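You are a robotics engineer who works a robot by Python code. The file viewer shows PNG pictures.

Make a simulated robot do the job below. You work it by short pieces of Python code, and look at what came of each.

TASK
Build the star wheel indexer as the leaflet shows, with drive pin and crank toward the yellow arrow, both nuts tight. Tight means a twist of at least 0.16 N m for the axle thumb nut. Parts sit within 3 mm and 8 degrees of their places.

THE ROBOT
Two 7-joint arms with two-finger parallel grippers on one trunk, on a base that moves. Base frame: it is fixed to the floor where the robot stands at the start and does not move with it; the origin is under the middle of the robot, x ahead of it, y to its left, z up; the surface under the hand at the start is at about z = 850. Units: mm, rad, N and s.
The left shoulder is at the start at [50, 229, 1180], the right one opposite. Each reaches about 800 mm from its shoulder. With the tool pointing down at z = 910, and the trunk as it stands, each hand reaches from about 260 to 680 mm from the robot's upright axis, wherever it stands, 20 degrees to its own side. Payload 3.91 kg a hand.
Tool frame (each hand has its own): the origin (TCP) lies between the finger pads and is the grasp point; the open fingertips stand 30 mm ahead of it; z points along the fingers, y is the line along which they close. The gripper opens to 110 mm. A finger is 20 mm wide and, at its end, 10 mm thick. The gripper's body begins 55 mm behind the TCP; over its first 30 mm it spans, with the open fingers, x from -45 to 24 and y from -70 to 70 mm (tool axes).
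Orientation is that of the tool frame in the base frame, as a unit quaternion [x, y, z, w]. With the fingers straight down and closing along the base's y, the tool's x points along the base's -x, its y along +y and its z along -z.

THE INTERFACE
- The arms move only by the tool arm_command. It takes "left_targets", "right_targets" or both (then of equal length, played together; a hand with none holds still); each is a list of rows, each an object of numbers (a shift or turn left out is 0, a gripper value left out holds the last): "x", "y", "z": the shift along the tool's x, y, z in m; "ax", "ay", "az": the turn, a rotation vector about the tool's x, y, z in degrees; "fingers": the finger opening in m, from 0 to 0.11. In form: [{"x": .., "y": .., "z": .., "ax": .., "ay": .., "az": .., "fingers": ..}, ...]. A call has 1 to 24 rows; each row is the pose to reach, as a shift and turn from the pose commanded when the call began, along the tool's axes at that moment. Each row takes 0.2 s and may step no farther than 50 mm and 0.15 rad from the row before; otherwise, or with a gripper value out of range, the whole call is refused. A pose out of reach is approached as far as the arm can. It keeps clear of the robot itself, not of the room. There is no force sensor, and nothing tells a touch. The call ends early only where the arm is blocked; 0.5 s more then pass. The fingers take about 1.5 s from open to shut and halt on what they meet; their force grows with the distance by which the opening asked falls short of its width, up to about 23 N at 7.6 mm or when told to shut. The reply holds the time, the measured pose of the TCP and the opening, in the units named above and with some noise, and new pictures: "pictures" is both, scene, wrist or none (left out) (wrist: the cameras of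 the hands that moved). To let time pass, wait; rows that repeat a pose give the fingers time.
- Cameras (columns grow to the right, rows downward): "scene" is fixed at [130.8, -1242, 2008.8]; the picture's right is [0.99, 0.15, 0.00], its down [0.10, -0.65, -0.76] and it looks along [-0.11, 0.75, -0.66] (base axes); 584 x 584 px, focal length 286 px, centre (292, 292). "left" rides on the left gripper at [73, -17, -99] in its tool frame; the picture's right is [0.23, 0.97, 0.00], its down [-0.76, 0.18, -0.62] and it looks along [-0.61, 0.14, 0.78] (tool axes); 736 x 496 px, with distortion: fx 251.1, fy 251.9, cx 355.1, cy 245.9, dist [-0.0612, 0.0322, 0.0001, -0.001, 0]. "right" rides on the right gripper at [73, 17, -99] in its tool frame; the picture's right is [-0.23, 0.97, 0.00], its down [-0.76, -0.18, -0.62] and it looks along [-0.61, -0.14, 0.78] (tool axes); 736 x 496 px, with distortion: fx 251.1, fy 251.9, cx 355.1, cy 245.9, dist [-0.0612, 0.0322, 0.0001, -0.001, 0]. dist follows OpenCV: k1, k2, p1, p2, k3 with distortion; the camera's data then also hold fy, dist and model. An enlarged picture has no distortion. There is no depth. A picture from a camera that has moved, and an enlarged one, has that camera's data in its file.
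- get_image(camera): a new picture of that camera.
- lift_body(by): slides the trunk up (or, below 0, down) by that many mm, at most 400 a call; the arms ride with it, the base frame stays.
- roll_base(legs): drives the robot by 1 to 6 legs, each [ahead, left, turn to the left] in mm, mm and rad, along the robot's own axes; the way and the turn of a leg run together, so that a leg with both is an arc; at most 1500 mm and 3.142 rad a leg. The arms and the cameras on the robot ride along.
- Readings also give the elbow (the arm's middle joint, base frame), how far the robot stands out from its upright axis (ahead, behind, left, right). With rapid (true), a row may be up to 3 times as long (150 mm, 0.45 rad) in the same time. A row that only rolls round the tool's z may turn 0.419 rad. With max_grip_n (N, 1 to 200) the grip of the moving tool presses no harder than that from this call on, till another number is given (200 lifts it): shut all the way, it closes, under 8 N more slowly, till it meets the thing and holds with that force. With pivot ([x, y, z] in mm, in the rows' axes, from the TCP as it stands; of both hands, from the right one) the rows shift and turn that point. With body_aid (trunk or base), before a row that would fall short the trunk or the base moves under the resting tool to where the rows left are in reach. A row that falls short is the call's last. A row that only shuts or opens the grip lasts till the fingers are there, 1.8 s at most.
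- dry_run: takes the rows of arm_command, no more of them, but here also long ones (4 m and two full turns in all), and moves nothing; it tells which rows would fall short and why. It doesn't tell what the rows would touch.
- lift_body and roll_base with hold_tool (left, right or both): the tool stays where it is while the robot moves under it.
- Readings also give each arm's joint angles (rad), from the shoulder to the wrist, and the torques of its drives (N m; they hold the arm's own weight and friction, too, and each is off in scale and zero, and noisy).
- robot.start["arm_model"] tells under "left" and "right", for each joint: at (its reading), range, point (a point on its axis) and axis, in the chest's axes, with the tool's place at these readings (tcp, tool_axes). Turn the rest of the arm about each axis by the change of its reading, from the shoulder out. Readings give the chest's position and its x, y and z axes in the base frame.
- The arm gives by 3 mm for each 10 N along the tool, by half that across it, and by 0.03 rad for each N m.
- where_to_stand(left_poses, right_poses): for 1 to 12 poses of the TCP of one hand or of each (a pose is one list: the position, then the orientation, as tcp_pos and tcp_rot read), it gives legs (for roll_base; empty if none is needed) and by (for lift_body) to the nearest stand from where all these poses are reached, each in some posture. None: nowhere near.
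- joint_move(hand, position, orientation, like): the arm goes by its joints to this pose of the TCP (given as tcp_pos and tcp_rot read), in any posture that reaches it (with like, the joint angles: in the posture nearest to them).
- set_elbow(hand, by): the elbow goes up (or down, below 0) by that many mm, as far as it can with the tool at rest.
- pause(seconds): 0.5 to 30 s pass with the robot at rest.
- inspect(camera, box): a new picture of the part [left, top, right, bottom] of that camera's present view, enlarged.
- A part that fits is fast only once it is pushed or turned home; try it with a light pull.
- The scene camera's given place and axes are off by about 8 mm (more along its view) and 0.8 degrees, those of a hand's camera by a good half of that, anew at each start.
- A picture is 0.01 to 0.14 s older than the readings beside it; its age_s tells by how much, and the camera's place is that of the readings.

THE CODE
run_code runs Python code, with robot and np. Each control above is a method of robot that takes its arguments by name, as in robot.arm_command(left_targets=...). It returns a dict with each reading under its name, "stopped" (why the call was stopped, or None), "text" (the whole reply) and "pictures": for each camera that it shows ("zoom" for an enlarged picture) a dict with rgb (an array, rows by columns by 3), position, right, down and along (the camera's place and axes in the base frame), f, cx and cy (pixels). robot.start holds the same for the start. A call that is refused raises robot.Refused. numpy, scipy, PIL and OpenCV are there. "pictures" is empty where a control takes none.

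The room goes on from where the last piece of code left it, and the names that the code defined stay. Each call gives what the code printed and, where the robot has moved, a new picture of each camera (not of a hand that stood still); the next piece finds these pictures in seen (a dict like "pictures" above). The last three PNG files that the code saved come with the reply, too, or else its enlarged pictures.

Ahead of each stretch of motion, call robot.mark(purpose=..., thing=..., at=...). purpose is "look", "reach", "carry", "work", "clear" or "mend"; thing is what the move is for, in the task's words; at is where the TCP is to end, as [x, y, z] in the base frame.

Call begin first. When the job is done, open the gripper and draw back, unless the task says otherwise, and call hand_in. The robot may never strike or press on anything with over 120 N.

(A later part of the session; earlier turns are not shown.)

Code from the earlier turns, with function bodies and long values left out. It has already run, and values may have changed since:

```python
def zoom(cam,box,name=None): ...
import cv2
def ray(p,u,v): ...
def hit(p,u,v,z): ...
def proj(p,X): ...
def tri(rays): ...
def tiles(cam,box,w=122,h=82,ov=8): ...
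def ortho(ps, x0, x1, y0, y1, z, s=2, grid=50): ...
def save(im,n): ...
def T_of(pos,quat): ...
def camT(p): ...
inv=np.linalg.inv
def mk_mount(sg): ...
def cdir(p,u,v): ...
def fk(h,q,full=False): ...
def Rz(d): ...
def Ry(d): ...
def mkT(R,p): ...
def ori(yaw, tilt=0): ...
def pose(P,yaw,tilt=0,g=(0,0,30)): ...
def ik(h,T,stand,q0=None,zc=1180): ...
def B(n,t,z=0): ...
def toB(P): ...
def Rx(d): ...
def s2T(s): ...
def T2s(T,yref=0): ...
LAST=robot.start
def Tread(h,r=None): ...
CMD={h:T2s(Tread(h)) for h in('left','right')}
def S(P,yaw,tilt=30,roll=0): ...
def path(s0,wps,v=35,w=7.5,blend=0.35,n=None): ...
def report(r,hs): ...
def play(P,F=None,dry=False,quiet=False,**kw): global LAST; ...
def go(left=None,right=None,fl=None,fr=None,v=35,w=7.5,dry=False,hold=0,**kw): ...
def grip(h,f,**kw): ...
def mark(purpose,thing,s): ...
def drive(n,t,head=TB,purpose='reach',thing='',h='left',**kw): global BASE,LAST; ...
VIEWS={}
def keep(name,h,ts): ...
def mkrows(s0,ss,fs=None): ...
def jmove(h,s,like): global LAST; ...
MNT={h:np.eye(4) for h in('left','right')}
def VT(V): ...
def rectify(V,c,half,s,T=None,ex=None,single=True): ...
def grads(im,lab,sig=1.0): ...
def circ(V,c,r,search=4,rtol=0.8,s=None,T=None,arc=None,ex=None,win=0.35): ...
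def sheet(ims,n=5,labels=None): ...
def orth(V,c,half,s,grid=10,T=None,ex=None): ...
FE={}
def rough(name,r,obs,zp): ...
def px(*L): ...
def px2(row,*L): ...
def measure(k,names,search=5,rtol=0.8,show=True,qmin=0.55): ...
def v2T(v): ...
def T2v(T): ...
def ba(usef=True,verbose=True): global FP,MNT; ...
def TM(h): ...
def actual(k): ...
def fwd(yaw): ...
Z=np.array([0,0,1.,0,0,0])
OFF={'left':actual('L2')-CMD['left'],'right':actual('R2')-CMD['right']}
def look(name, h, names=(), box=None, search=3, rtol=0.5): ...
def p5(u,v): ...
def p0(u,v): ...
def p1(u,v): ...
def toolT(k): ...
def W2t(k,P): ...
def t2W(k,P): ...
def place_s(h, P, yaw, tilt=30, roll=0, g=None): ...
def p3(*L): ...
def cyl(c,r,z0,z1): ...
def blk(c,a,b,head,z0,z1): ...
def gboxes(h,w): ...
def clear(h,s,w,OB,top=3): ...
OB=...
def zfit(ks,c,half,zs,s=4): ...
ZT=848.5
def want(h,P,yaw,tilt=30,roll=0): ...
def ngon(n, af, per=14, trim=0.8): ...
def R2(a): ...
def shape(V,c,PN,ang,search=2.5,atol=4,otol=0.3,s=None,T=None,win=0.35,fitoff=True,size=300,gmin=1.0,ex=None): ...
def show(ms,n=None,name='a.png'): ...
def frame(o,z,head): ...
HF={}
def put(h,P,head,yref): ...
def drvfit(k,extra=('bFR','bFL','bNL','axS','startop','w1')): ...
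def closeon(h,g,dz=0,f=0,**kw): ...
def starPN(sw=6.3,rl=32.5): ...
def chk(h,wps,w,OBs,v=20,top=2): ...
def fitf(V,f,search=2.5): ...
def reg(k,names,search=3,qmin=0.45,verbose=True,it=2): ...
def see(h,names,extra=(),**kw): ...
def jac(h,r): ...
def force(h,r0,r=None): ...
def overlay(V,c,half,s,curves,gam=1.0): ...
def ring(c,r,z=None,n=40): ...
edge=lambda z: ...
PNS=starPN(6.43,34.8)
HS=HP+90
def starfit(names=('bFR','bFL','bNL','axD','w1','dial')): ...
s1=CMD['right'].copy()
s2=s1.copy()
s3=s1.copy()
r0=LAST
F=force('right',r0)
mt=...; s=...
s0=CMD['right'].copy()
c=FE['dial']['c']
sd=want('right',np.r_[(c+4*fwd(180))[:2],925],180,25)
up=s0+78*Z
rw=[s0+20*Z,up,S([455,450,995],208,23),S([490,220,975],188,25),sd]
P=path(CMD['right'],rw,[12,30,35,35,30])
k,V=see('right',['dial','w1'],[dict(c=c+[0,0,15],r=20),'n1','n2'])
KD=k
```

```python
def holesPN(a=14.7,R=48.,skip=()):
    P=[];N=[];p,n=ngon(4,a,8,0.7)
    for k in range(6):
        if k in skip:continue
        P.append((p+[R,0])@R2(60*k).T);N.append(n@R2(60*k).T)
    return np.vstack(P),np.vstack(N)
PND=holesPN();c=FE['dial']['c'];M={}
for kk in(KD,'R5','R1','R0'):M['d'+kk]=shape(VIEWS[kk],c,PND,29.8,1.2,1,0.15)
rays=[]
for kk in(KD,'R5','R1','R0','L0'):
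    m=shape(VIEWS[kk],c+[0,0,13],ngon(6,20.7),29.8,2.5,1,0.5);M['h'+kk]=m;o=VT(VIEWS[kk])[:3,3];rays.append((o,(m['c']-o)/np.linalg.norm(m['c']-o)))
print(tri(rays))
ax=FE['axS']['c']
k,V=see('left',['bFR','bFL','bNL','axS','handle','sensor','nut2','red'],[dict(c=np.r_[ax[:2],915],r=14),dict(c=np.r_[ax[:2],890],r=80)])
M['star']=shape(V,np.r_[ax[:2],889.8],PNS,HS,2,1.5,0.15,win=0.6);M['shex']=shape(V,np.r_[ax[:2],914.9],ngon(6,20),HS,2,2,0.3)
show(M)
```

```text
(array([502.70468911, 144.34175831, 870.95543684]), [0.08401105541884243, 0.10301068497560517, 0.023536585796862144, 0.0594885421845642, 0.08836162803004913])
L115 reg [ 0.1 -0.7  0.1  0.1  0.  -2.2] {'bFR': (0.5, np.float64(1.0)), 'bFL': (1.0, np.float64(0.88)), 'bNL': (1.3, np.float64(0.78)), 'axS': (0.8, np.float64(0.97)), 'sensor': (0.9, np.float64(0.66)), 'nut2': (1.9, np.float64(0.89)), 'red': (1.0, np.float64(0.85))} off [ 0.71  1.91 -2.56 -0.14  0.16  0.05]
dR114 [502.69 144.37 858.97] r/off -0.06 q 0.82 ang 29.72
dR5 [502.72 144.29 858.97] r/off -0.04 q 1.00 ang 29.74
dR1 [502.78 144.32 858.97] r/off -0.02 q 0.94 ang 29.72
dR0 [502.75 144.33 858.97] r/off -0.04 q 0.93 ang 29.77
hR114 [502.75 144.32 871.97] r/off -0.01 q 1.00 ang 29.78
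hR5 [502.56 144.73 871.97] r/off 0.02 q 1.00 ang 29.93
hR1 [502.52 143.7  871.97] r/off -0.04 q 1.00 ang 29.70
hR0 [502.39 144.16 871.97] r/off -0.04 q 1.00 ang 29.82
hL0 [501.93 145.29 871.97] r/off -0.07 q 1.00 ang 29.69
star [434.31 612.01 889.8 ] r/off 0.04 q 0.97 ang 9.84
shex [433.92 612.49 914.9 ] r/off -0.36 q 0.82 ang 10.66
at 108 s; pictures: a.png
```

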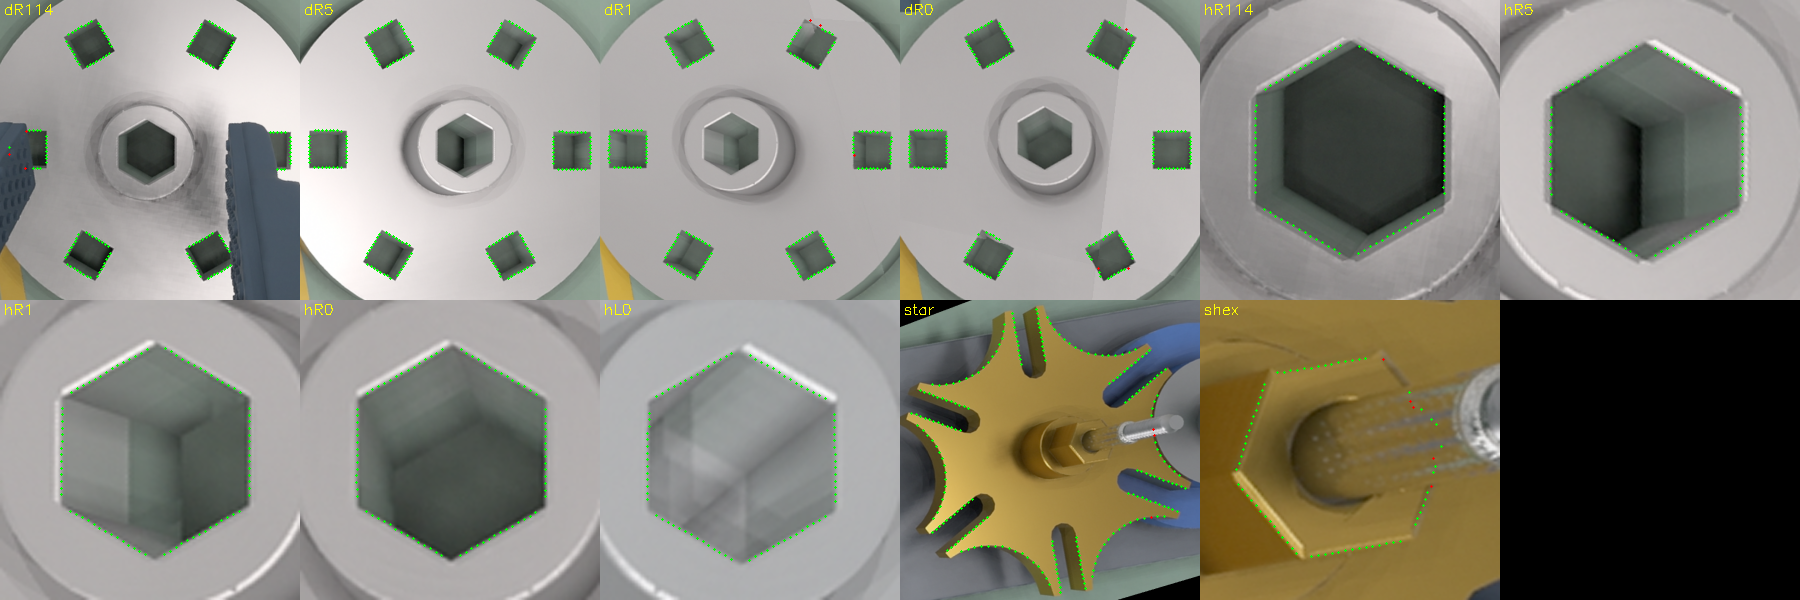

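```python
c=FE['dial']['c'].copy();FE['dialh']=dict(c=c.copy(),r=56,PN=PND,ang=29.73)
sg=want('right',np.r_[(c+4*fwd(180))[:2],865.3],180,25)
mark('reach','dial',sg);go(right=[sg+22*Z,sg],v=[15,8])
k,V=see('right',['dial','dialh'],[dict(c=c+[0,0,12],r=20)])
g=W2t(k,c);print(actual(k),g)
assert abs(g[1])<3 and actual(k)[2]>863
HF['right']=inv(toolT(k))@frame(c,[0,0,1],29.73);HF['right'][1,3]=0
closeon('right',g)
assert 32<LAST['right_width']<38
OFF['right'][:]=[0.5,2.7,-0.4,0,-0.2,0.1]
s1=put('right',[ax[0],ax[1],ax[2]+10.4+6],HS+60,220);print(s1)
s0=CMD['right'].copy();a=s0*0.6+s1*0.4;a[2]=998;b=s1.copy();b[2]=998
mark('carry','dial',s1);go(right=[s0+50*Z,a,b,s1],v=[20,32,32,10])
def dialfit(names=('bFR','bFL','bNL','axD','axS','handle','sensor','red')):
    Tp=s2T(CMD['right']+OFF['right'])@HF['right']
    k,V=see('right',names,[dict(c=Tp[:3,3]+[0,0,12],r=19),dict(c=Tp[:3,3],r=69)],qmin=0.65)
    Tp=toolT(k)@HF['right'];hd=np.degrees(np.arctan2(Tp[1,0],Tp[0,0]))
    ms=shape(V,Tp[:3,3],PND,hd,2,1.5,0.15,size=600);mt=shape(V,(Tp@[0,0,12,1])[:3],ngon(6,20.65),hd,2,1.5,0.15,size=600);mc=circ(V,Tp[:3,3],68,2,0.6)
    print('holes',(ms['c']-ax).round(2),round(ms['ang']-HS-60,2),ms['q'],'hex',(mt['c']-ax).round(2),round(mt['ang']-HS-60,2),mt['q'],'rim',(mc['c']-ax).round(2),mc['r'],'z',ms['c'][2],Tp[:3,2])
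    save(np.hstack([ms['dbg'],mt['dbg']]),'a.png');return k,ms,mt
k,ms,mt=dialfit()
```

```text
right t=110.3 at [507.7 145.9 868.3 179.9  25.   -0.2] err [ 0.99  3.46  2.03 -0.06 -0.18  0.16] w 52.0 q [1.707, 1.178, -2.135, 2.002, 0.974, -0.963, -1.888] tq [10.2, -0.55, 6.58, -0.49, -0.25, 0.15, -0.04] elb [257.5, -78.6, 1191.0] chest [-19.5, 388.2, 1183.2]
R116 reg [ 0.8  0.2 -0.2 -0.2 -0.2  0.1] {'dial': (0.1, np.float64(0.67)), 'dialh': (0.3, np.float64(0.76))} off [ 0.25  3.13  0.3  -0.01 -0.19  0.29]
[506.91930181 145.57105082 866.56772909 179.98870264  24.95038935  -0.11547217] [-7.01861988  1.27259645 35.10674868]
right t=111.3 at [506.4 144.6 868.  179.9  25.   -0.2] err [-0.31  3.44  1.74 -0.06 -0.18  0.16] w 35.3 q [1.707, 1.185, -2.135, 2.004, 0.974, -0.962, -1.894] tq [9.14, -1.44, 6.93, -1.08, -0.34, 0.04, -0.02] elb [253.0, -77.8, 1193.4] chest [-19.5, 388.3, 1183.2]
[437.4485735  611.35603713 974.76971061 220.0729854   25.15038935  -0.21547217]
right t=116.6 at [438.4 615.  976.1 219.9  25.    0.1] err [ 0.92  3.64  1.35 -0.22 -0.13  0.32] w 35.3 q [1.756, -0.044, -1.806, 1.443, 1.4, -1.119, -2.079] tq [15.7, 1.11, 8.38, -3.01, -0.5, 0.36, -0.07] elb [364.4, 261.2, 1232.0] chest [-21.3, 388.3, 1181.1]
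R117 reg [ 0.3 -0.6 -0.2 -0.5 -0.1  0.7] {'bFR': (0.3, np.float64(0.8)), 'axD': (0.1, np.float64(1.0)), 'axS': (0.6, np.float64(0.78)), 'handle': (0.5, np.float64(0.79)), 'red': (0.5, np.float64(0.86))} off [ 2.15  3.73 -0.11 -0.25 -0.05  0.37]
holes [ 2.13  1.37 16.67] -0.3 0.6041666666666666 hex [ 2.03  1.42 28.67] -0.29 0.9880952380952381 rim [ 2.29  1.27 16.67] 67.81838960195414 z 967.0537417316336 [-0.00511004  0.00196048  0.99998502]
at 117 s; pictures: scene, right, a.png
```

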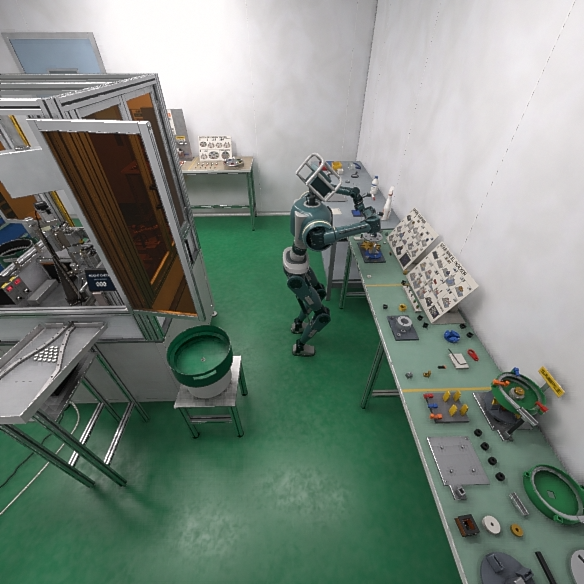

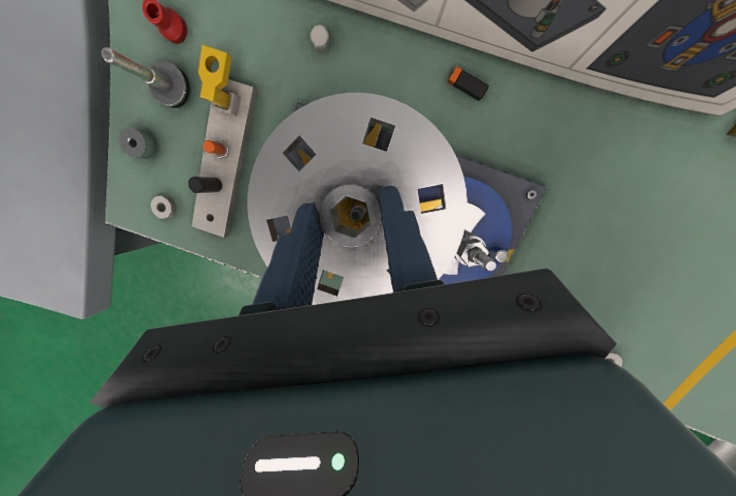

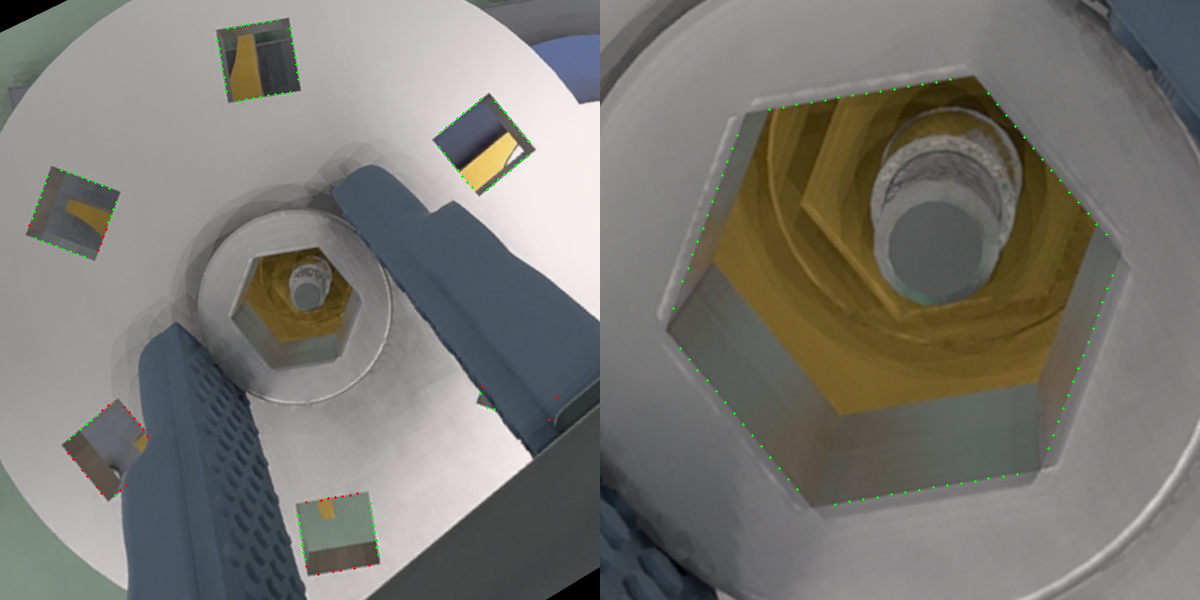

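```python
s=CMD['right'].copy();s[:4]+=[-1.1,-0.8,-(967.05-928),0.2]
a=s.copy();a[2]=CMD['right'][2]-6
mark('carry','dial',s-15*Z);go(right=[a,s],v=[4,7])
k,ms,mt=dialfit()
```

```text
right t=118.7 at [437.3 612.  934.9 220.4  25.1   0. ] err [ 0.95  1.49 -0.78  0.12 -0.04  0.22] w 35.3 q [1.691, -0.047, -1.866, 1.45, 1.326, -1.059, -2.042] tq [14.82, 0.97, 8.06, -2.34, -0.64, 0.45, -0.02] elb [365.8, 261.9, 1213.4] chest [-19.4, 388.2, 1183.8]
R118 reg [ 0.2  0.5 -0.   0.2 -0.6  1. ] {'bFR': (0.4, np.float64(0.78)), 'bFL': (0.2, np.float64(0.77)), 'handle': (0.3, np.float64(0.78)), 'sensor': (0.1, np.float64(0.85))} off [ 1.43  1.5  -0.79  0.03 -0.11  0.31]
holes [  0.33  -1.72 -23.05] 0.17 0.640625 hex [  0.28  -1.62 -11.05] 0.27 0.9880952380952381 rim [  0.47  -1.78 -23.05] 67.81375602662513 z 927.3300161507013 [-0.00362098  0.00171185  0.99999198]
at 119 s; pictures: scene, right, a.png
```

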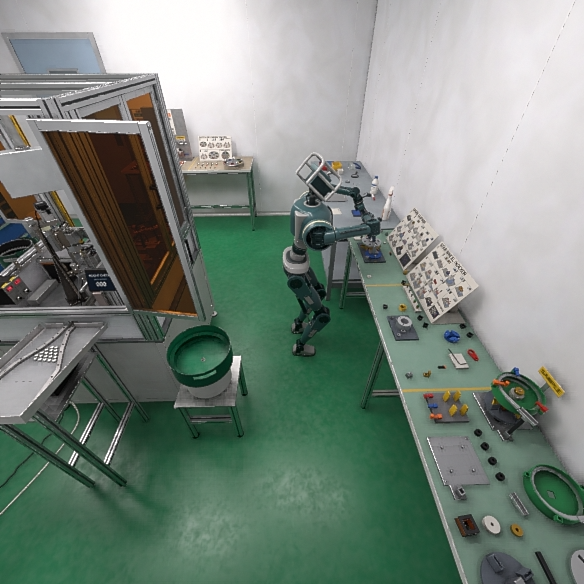

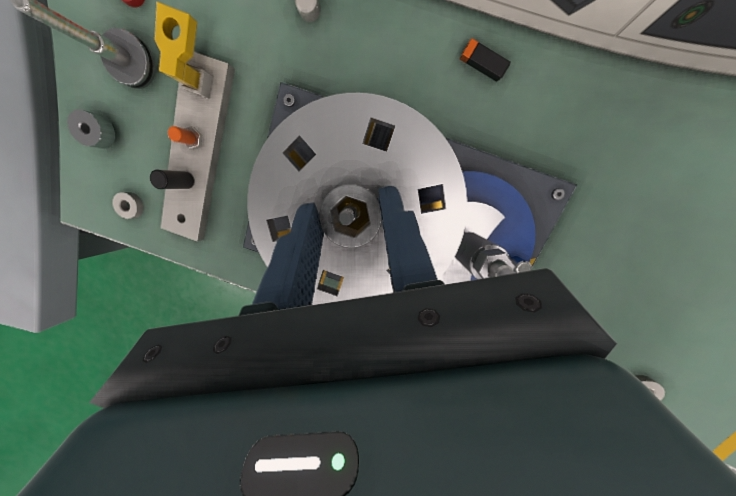

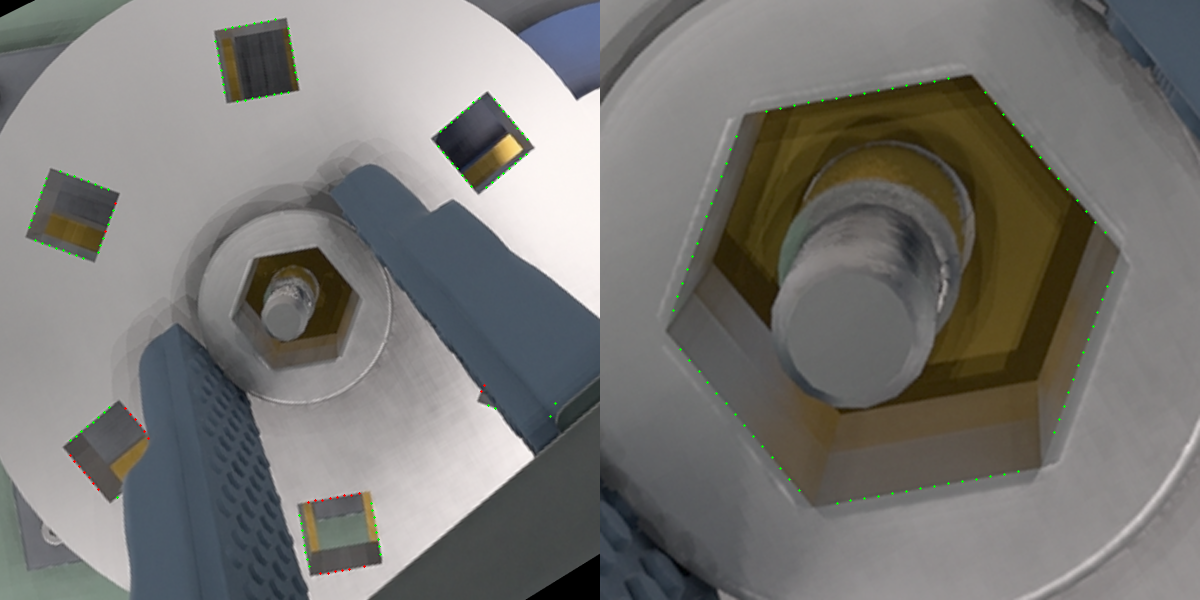

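```python
r0=LAST;a=CMD['right'].copy();a[:3]+=[-0.2,1.2,-0.8];b=a.copy();b[2]-=5
play({'right':np.array([a,a*0.75+b*0.25,a*0.5+b*0.5,a*0.25+b*0.75,b])});print(force('right',r0))
k,ms,mt=dialfit()
```

```text
right t=119.7 at [436.7 612.8 933.  220.3  25.2   0.1] err [ 0.53  1.05  3.03 -0.01  0.03  0.34] w 35.3 q [1.684, -0.052, -1.869, 1.443, 1.318, -1.056, -2.039] tq [13.43, 0.85, 6.5, -1.32, -0.16, 0.43, -0.02] elb [367.7, 263.2, 1213.0] chest [-19.6, 388.0, 1183.7]
[ 0.9 -0.1  4.2]
R119 reg [ 0.8 -0.5  0.1  0.1 -0.  -0.4] {'bFR': (0.3, np.float64(0.78)), 'bFL': (0.4, np.float64(0.87)), 'handle': (0.1, np.float64(0.8)), 'sensor': (0.3, np.float64(0.83))} off [ 1.67  1.68  1.89 -0.03  0.07  0.4 ]
holes [  0.37  -0.34 -26.18] 0.09 0.6510416666666666 hex [  0.28  -0.26 -14.18] 0.12 0.9880952380952381 rim [  0.54  -0.39 -26.18] 67.80067159300954 z 924.2028354887519 [-0.00699389  0.00090231  0.99997514]
at 120 s; pictures: scene, right, a.png
```

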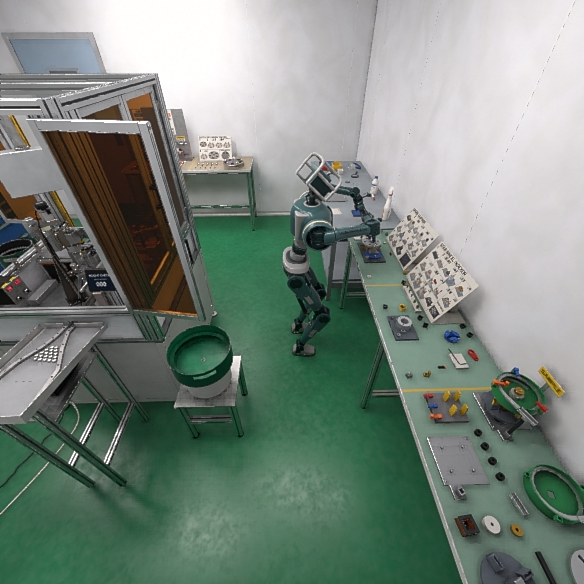

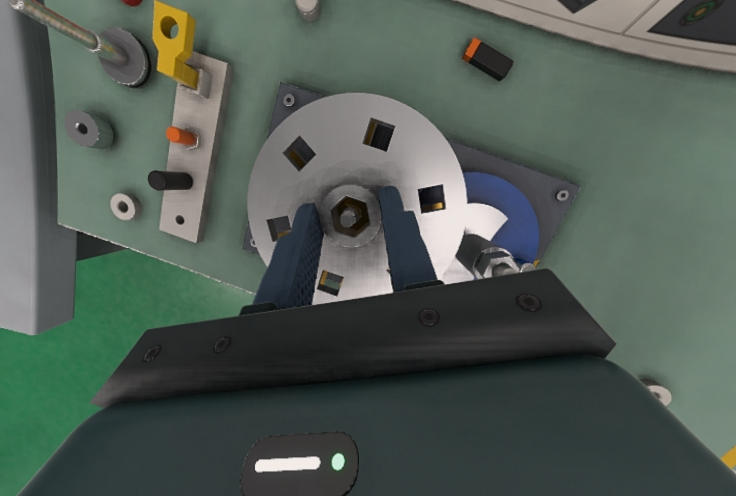

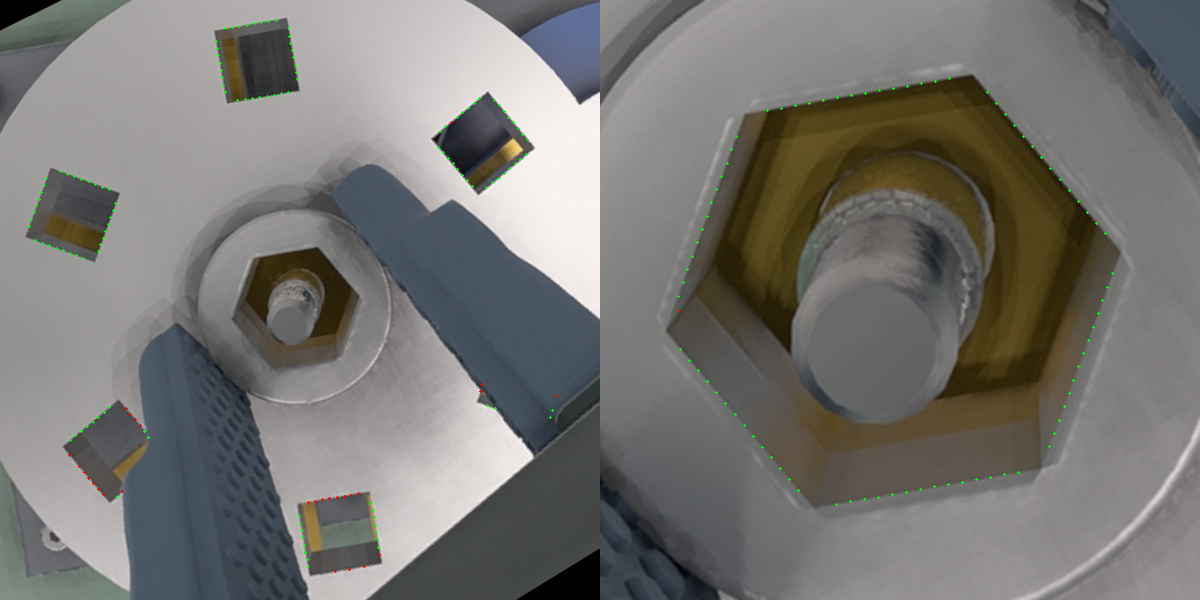

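```python
a=CMD['right'].copy();d=np.array([-1.2,0.6,0,0,0,0])
mark('work','dial',a-12*Z);play({'right':np.array([a+d*0.4,a+d*0.7,a+d])});print(force('right',r0))
k,ms,mt=dialfit()
```

```text
right t=120.4 at [436.6 613.  933.  220.2  25.4   0.3] err [ 1.66  0.63  3.07 -0.05  0.2   0.52] w 35.3 q [1.684, -0.054, -1.869, 1.443, 1.316, -1.056, -2.037] tq [12.81, -1.06, 6.49, -0.95, 0.2, 0.37, -0.06] elb [367.7, 263.2, 1213.0] chest [-19.6, 387.8, 1183.7]
[2.7 0.3 4.5]
R120 reg [ 0.7 -0.4  0.2  0.6  0.2 -0.4] {'bFR': (0.3, np.float64(0.8)), 'bFL': (0.5, np.float64(0.73)), 'handle': (0.2, np.float64(0.75)), 'sensor': (0.4, np.float64(0.83))} off [ 2.66  1.36  1.9  -0.11  0.15  0.48]
holes [  0.16  -0.08 -26.17] -0.03 0.609375 hex [  0.07   0.01 -14.17] 0.0 0.9761904761904762 rim [  0.32  -0.2  -26.17] 67.8182022139878 z 924.2057040602606 [-0.00895888  0.00119211  0.99995916]
at 120 s; pictures: scene, a.png
```

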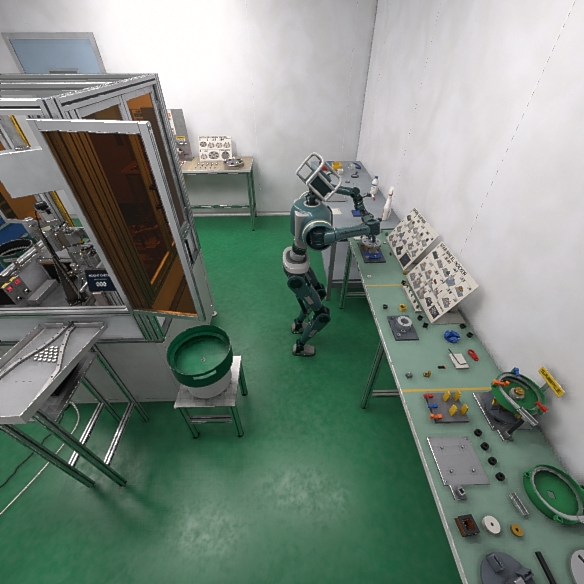

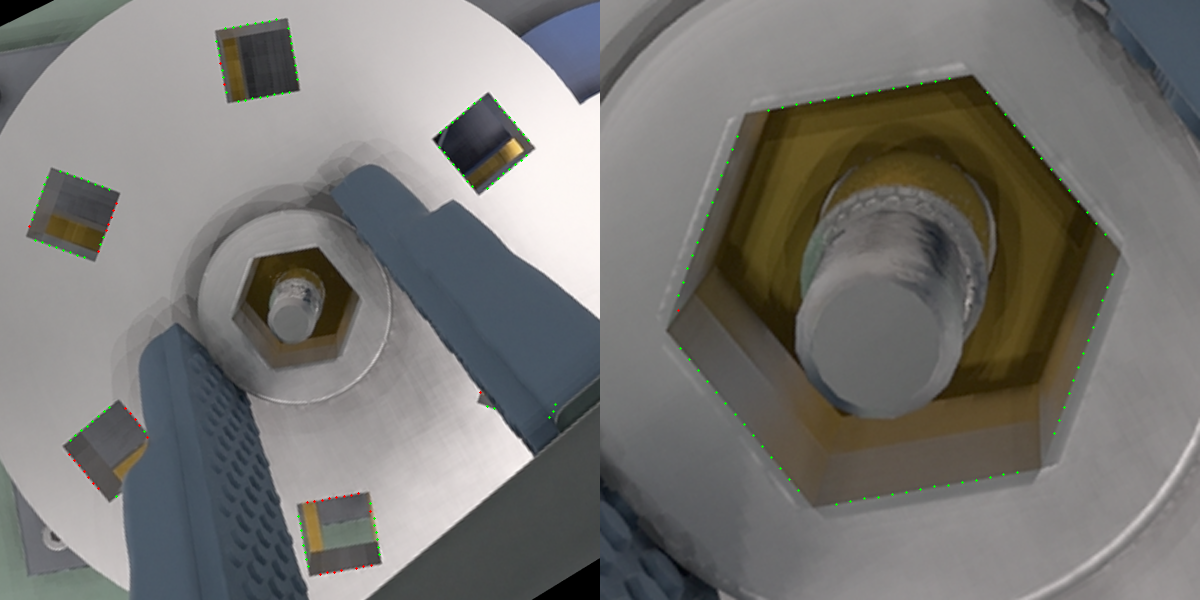

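```python
V=VIEWS[k];KR=k;zb=ms['c'][2]-10.4
m1=circ(V,np.r_[ax[:2],zb+0.3],5.3,1.2,0.1,arc=(-110,40))
def hexpts(c,af,ang,z):
    P,N=ngon(6,af,12,1.0);return np.c_[P@R2(ang).T+c[:2],np.full(len(P),z)]
im=overlay(V,np.r_[ax[:2],zb],16,24,[(hexpts(ms['c'],20.65,ms['ang'],zb),(0,255,0)),(ring(m1['c'],5.3),(255,0,0)),(hexpts(m1['c'],20,HS,zb),(255,0,255))],0.6)
print(m1['c']-ax,m1['r'],m1['q'])
k2,V2=see('left',['bFR','bFL','bNL','axS','handle','sensor','nut2','red'],[dict(c=np.r_[ax[:2],905],r=20),dict(c=np.r_[ax[:2],890],r=80)])
m2=shape(V2,np.r_[ax[:2],889.3],PNS,HS,2,3,0.15,win=0.6,size=769);print(m2['c']-ax,m2['ang']-HS,m2['q'])
save(np.hstack([im,m2['dbg']]),'a.png')
```

```text
[ -0.35726029  -0.0966281  -36.27318088] 5.135915273662159 0.8166666666666667
L121 reg [ 0.1 -0.7  0.   0.2 -0.1 -2.3] {'bFR': (0.3, np.float64(1.0)), 'bFL': (1.2, np.float64(0.98)), 'bNL': (1.2, np.float64(0.82)), 'axS': (0.9, np.float64(0.87)), 'sensor': (0.8, np.float64(0.63)), 'nut2': (1.5, np.float64(0.89)), 'red': (1.0, np.float64(0.86))} off [ 0.72  1.57 -2.51 -0.14  0.17  0.03]
[ -0.58767119   0.43664017 -61.07888494] -0.19544592932448346 0.3375
at 120 s; pictures: a.png
```

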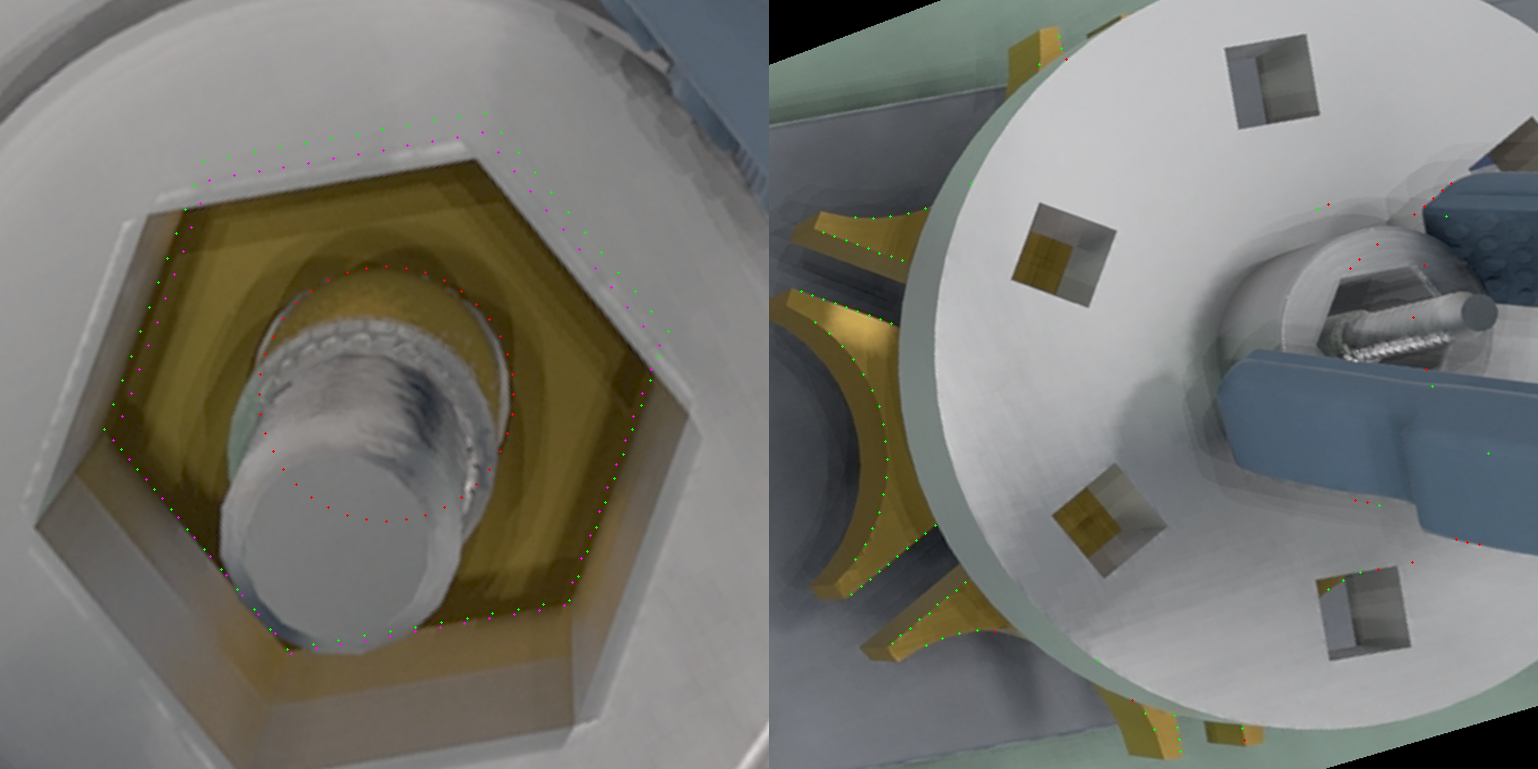

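```python
a=CMD['right'].copy();d=np.array([-1.2,0.0,0.6,0,0,0])
play({'right':np.array([a+d*0.4,a+d*0.7,a+d])});print(force('right',r0))
k,ms,mt=dialfit()
```

```text
right t=121.1 at [435.2 613.8 929.2 220.3  25.1   0.5] err [ 1.49  1.49 -1.29  0.02 -0.09  0.68] w 35.3 q [1.681, -0.059, -1.873, 1.442, 1.314, -1.058, -2.033] tq [15.29, -1.22, 8.8, -0.73, -0.08, 0.87, 0.05] elb [366.0, 265.9, 1210.3] chest [-19.1, 388.1, 1183.6]
[ 3.9 -0.5 -1.5]
R122 reg [ 0.8 -0.7 -0.6  0.7  0.5 -0.4] {'bFR': (0.1, np.float64(0.8)), 'bFL': (0.5, np.float64(0.88)), 'handle': (0.3, np.float64(0.77)), 'sensor': (0.4, np.float64(0.86))} off [ 2.74  1.84 -1.6  -0.12 -0.11  0.6 ]
holes [ -0.93   0.38 -29.05] -0.11 0.5885416666666666 hex [ -1.03   0.52 -17.05] -0.08 0.9880952380952381 rim [ -0.7    0.25 -29.05] 67.79631597715002 z 921.3266643729455 [-0.00681956  0.00566236  0.99996071]
at 121 s; pictures: scene, a.png
```

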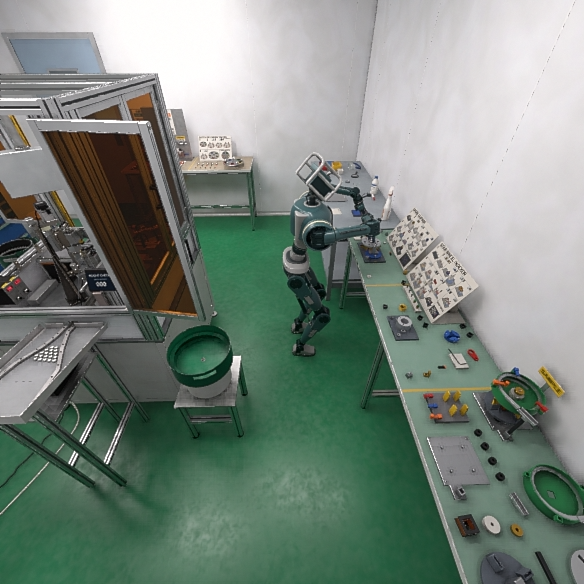

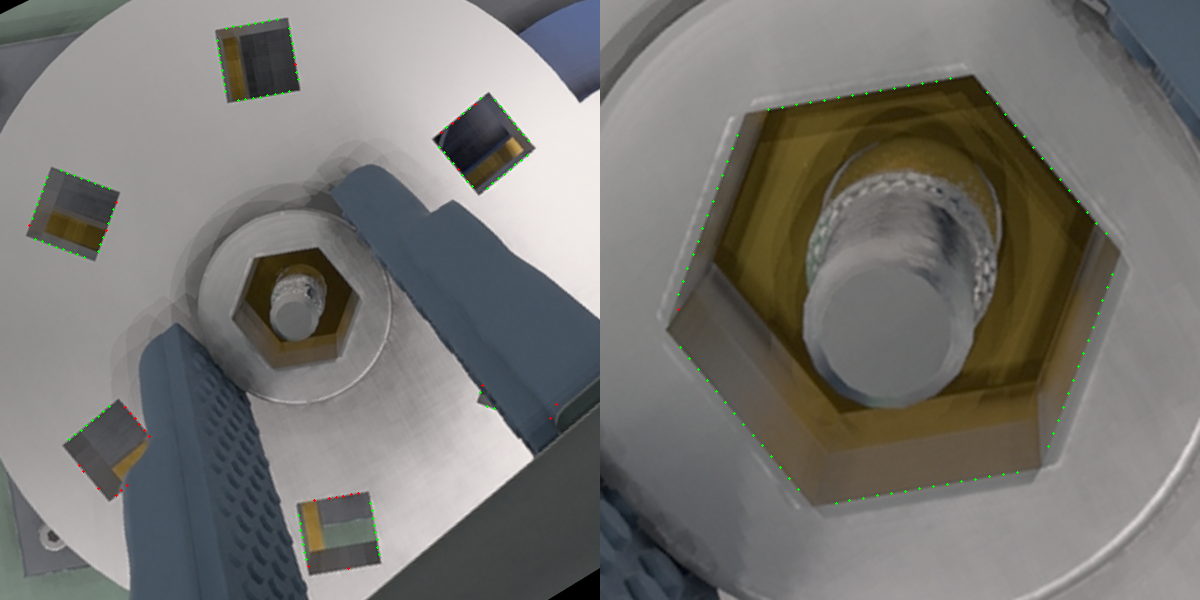

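```python
a=CMD['right'].copy();a[:3]+=[1.5,-0.2,-3];b=a.copy();b[2]-=10
mark('work','dial',b);go(right=[a,b],v=2.5);print(force('right',r0))
k,ms,mt=dialfit()
```

```text
right t=122.6 at [437.  614.1 920.6 220.2  25.4   0.3] err [ 1.76  1.93  3.07 -0.05  0.2   0.52] w 35.3 q [1.663, -0.059, -1.883, 1.438, 1.293, -1.044, -2.026] tq [12.66, -0.1, 7.12, -0.65, 0.14, 0.5, -0.03] elb [367.4, 264.3, 1208.3] chest [-19.5, 388.0, 1183.7]
[3.1 0.1 3.4]
R123 reg [ 0.5  0.3  0.5  0.1 -0.5  1.7] {'bFR': (0.6, np.float64(0.83)), 'bFL': (0.6, np.float64(0.87)), 'bNL': (1.3, np.float64(0.7)), 'axS': (0.4, np.float64(0.73)), 'handle': (0.7, np.float64(0.71)), 'sensor': (0.7, np.float64(0.83))} off [ 1.39  1.74  2.2  -0.01  0.17  0.49]
holes [ -0.75   0.16 -38.27] 0.01 0.59375 hex [ -0.91   0.18 -26.27] -0.03 0.9880952380952381 rim [ -0.47   0.16 -38.27] 67.80568210283974 z 912.1044155406444 [-0.00922386  0.00102839  0.99995693]
at 123 s; pictures: scene, right, a.png
```

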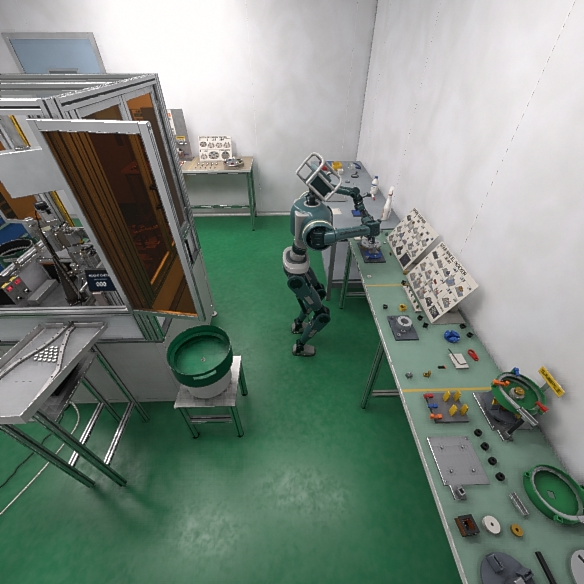

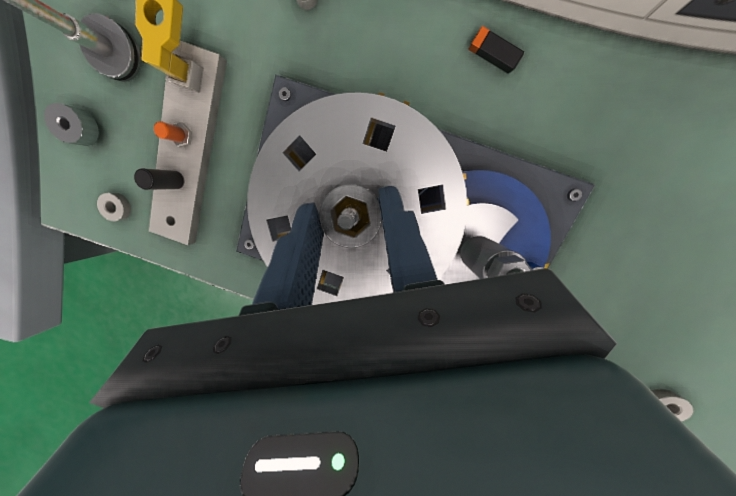

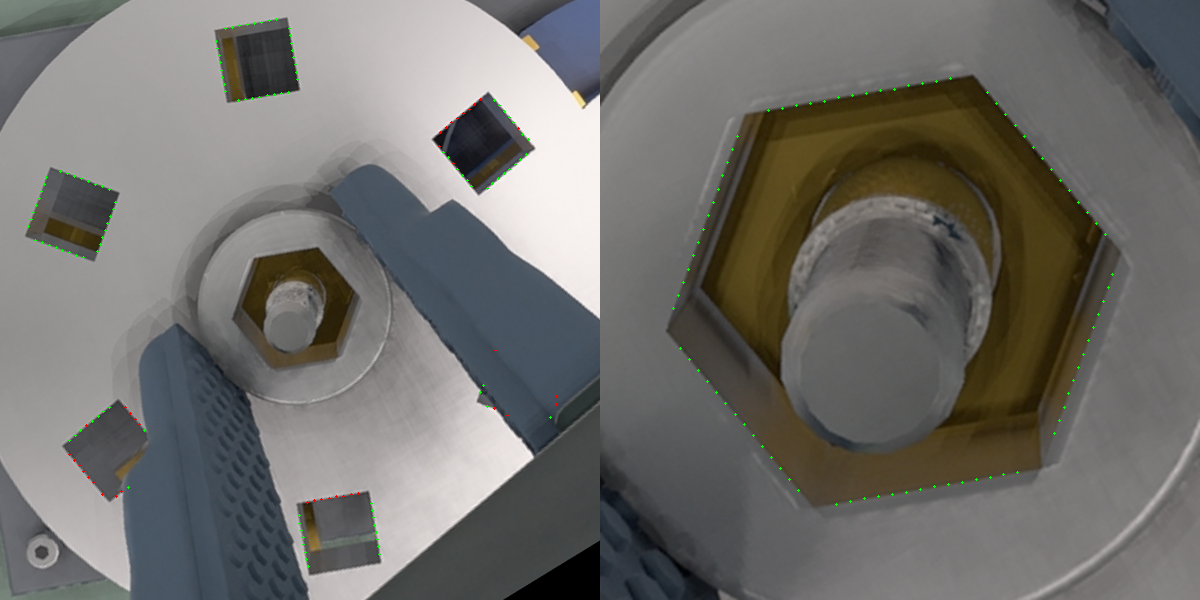

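```python
save(np.hstack([orth(VIEWS['R1'],[800,-150,872.3],160,3,20),orth(VIEWS['L1'],[800,-150,872.3],160,3,20)]),'a.png')
ps=zoom('scene',[425,280,495,350],'b.png')
pl=zoom('scene',[400,238,484,326])
# leaflet corners: scene rays, assuming the board's right edge lies in a plane t=const
Pb=hit(pl,224,569,ZT);print('lower right',toB(Pb),'lower left',toB(hit(pl,53,257,ZT)))
o,d=ray(pl,538,323);o=toB(o);d=toB(d);Pt=o+d*(toB(Pb)[1]-o[1])/d[1];print('top right',Pt,np.degrees(np.arctan2(Pt[2]-ZT,Pt[0]-toB(Pb)[0])))
```

```text
lower right [ 710.0303346  -191.12501085  848.5       ] lower left [702.97832129 228.99892292 848.5       ]
top right [ 858.39526861 -191.12501085 1111.64360773] 60.58494147659064
at 123 s; pictures: a.png, b.png
```

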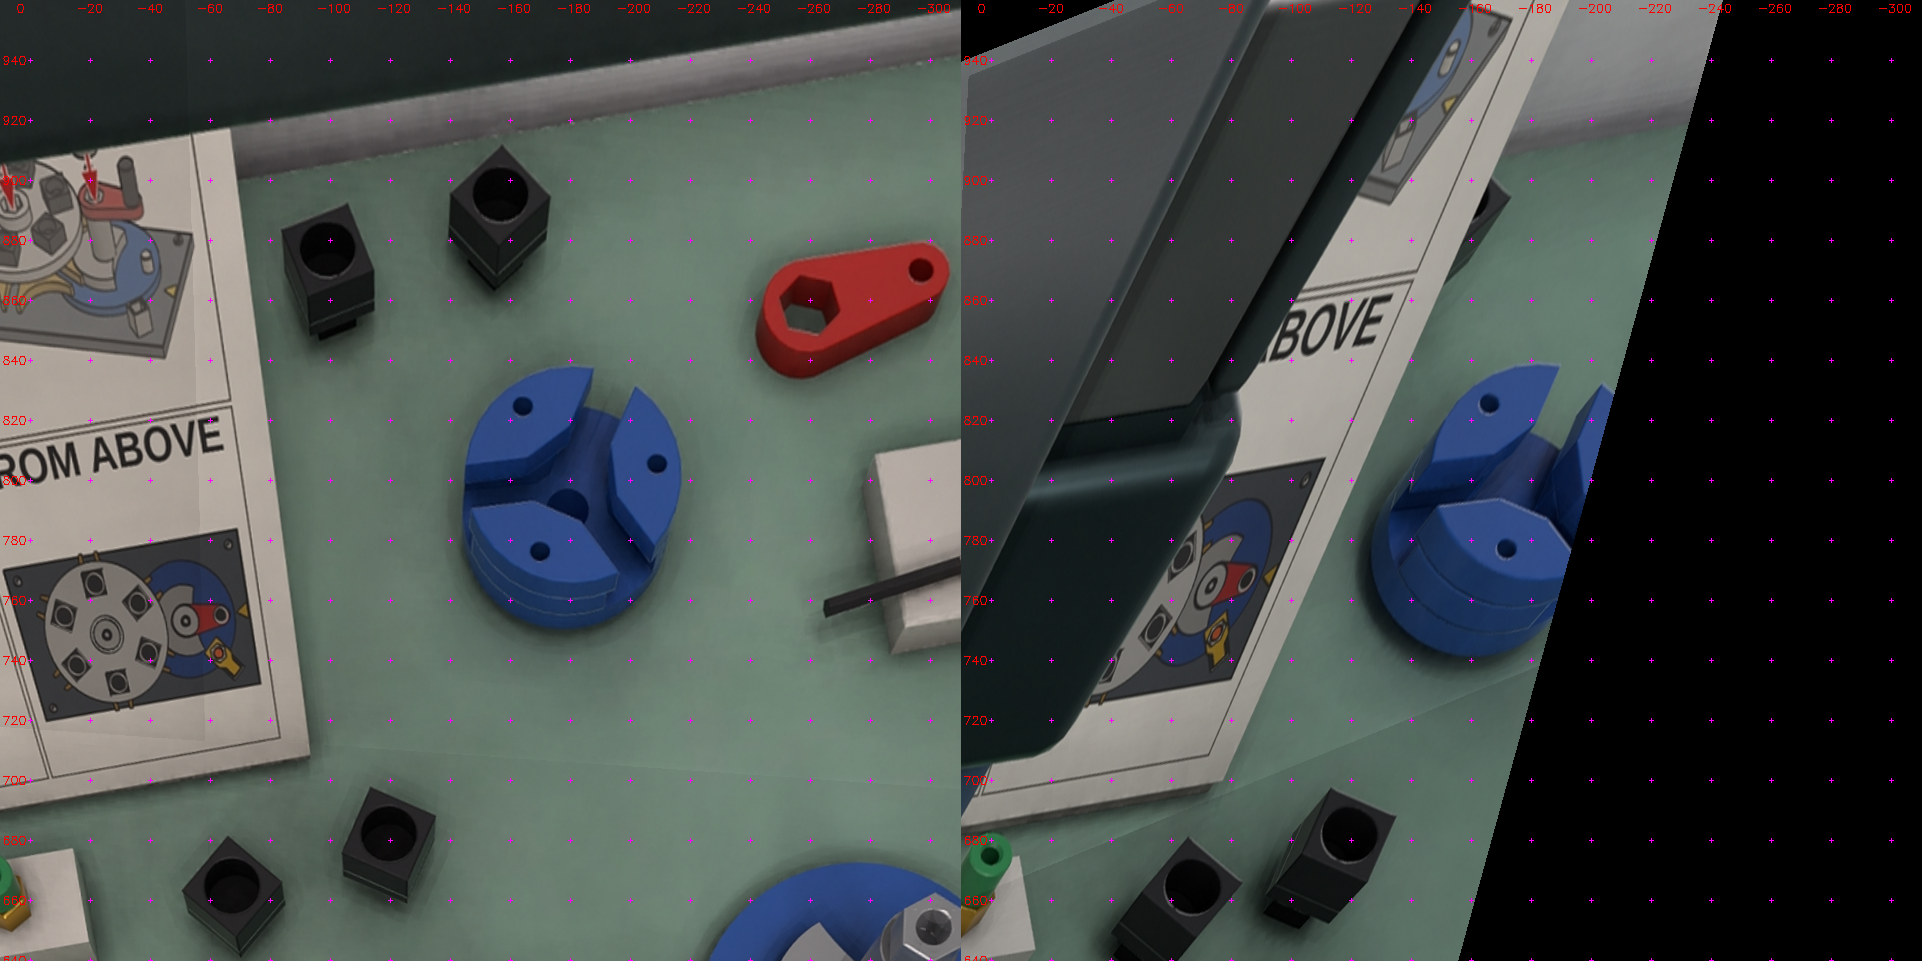

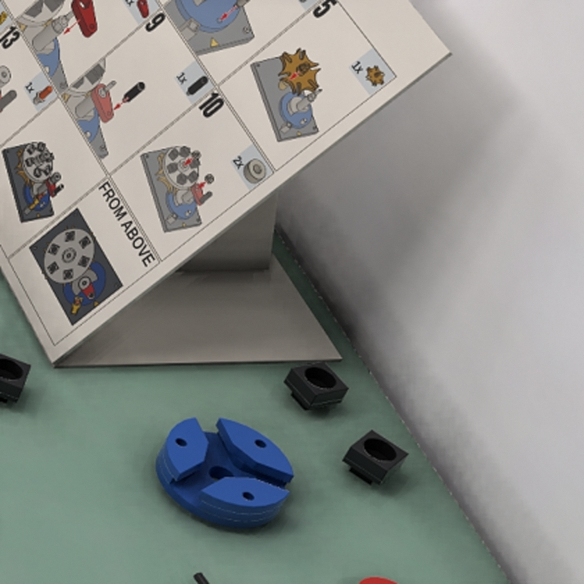

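```python
NP=ngon(4,24,12,0.8)
for n,c,a,ks in(('n1',[484,-1],0,('R0','R1','R5',KD)),('n2',[624,238],-28,('L1','R1',KD)),('n3',[665,-67],40,('R0','R1','L1')),('n4',[682,-119.5],-24,('R0','R1','L1')),('n5',[877,-99],21,('R1',)),('n6',[895,-156.5],43,('R1',))):
    cs=[];an=[]
    for kk in ks:
        m=circ(VIEWS[kk],np.r_[c,872.3],9,4,0.2)
        if m is None or m['q']<0.6:continue
        m2=shape(VIEWS[kk],m['c'],NP,a,0.6,7,0.3);cs.append(m['c']);an.append(m2['ang']);print(n,kk,m['c'].round(1),round(m['q'],2),round(m2['ang'],1),round(m2['off'],2),round(m2['q'],2))
    FE[n]=dict(c=np.mean(cs,0),r=9.0,a=float(np.median(an)))
def drawbox(p,T,boxes,im=None):
    im=p['rgb'].copy() if im is None else im
    for lo,hi in boxes:
        C=np.array([[x,y,z,1] for x in(lo[0],hi[0]) for y in(lo[1],hi[1]) for z in(lo[2],hi[2])])@T.T;uv=proj(p,C[:,:3])
        for i in range(8):
            for b in(1,2,4):
                if not i&b:cv2.line(im,tuple(int(v) for v in uv[i]),tuple(int(v) for v in uv[i|b]),(255,255,0),1)
    return im
def fixp(p,T):
    p=dict(p);p.update(position=T[:3,3],right=T[:3,0],down=T[:3,1],along=T[:3,2]);return p
p=zoom('left',[480,190,736,362]);p=fixp(p,camT(p)@MNT['left']);gb=gboxes('right',35.3)
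save(drawbox(p,toolT(k),[gb[n] for n in('rail','body','cam','up1')]),'a.png')
p=zoom('scene',[345,205,405,265]);save(p['rgb'],'b.png')
```

```text
n1 R0 [483.   -3.8 872.3] 0.9 -3.8 -0.03 1.0
n1 R1 [483.1  -4.5 872.3] 0.88 -3.6 0.09 0.75
n1 R5 [483.2  -3.9 872.3] 1.0 -3.8 -0.11 1.0
n1 R114 [483.2  -4.1 872.3] 1.0 -3.7 -0.02 0.83
n2 L1 [620.  238.8 872.3] 0.97 -25.2 0.01 0.98
n2 R1 [619.8 238.4 872.3] 1.0 -25.2 -0.06 1.0
n2 R114 [619.9 238.6 872.3] 1.0 -25.2 -0.01 0.75
n3 R0 [664.9 -67.2 872.3] 1.0 49.7 -0.02 0.98
n3 R1 [664.8 -67.2 872.3] 0.86 49.6 0.05 0.71
n3 L1 [664.7 -67.1 872.3] 0.92 49.8 -0.12 1.0
n4 R0 [ 682.4 -119.5  872.3] 1.0 -23.6 -0.06 1.0
n4 R1 [ 682.2 -119.5  872.3] 1.0 -23.7 -0.0 1.0
n4 L1 [ 682.1 -119.4  872.3] 0.93 -23.8 -0.02 0.98
n5 R1 [877.2 -99.  872.3] 0.96 22.0 -0.06 0.96
n6 R1 [ 895.5 -156.7  872.3] 0.93 43.1 -0.31 1.0
at 123 s; pictures: a.png, b.png
```

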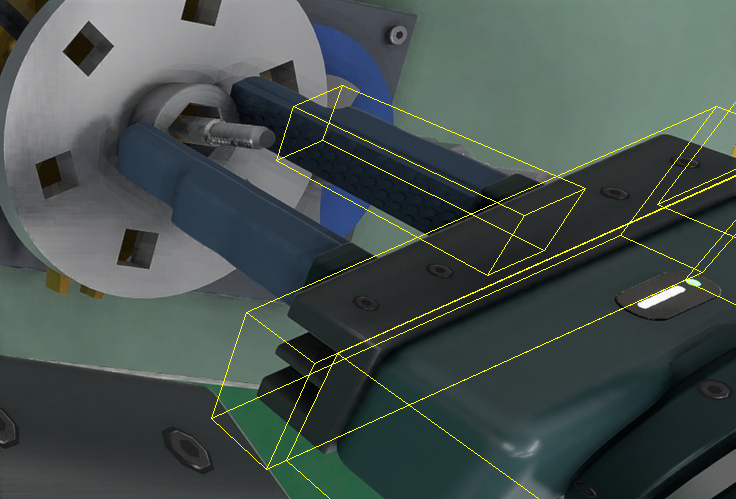

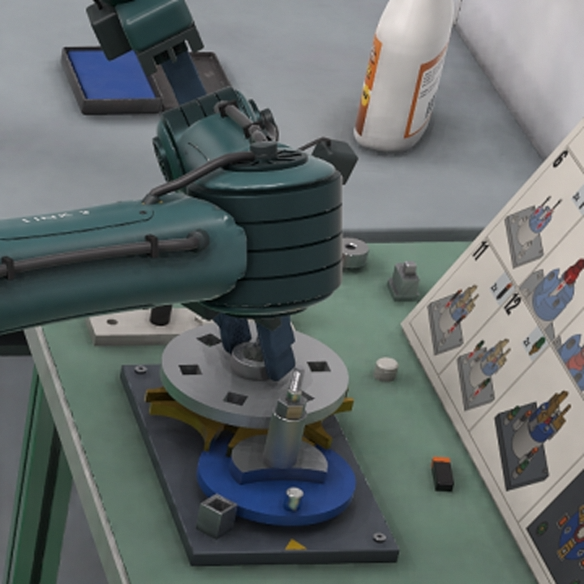

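```python
p=robot.start['pictures']['right'];Tm=TM('right')
for uv in[(149,328),(548,269),(92,404),(615,350),(104,408),(605,357),(70,440),(640,378),(12,490),(735,475)]:
    d=Tm[:3,:3]@cdir(p,*uv);o=Tm[:3,3];print(uv,(o+d*(23-o[0])/d[0]).round(1))
p=zoom('left',[480,200,736,490]);save(p['rgb'],'a.png')
```

```text
(149, 328) [ 23.  -53.7 -55.4]
(548, 269) [ 23.   54.3 -56. ]
(92, 404) [ 23.  -53.2 -74.9]
(615, 350) [ 23.   53.6 -75.4]
(104, 408) [ 23.  -48.9 -76.1]
(605, 357) [ 23.   51.5 -76.3]
(70, 440) [ 23.  -51.2 -81.1]
(640, 378) [ 23.   53.5 -79.6]
(12, 490) [ 23.  -54.5 -86.7]
(735, 475) [ 23.   53.1 -88.8]
at 123 s; pictures: a.png
```

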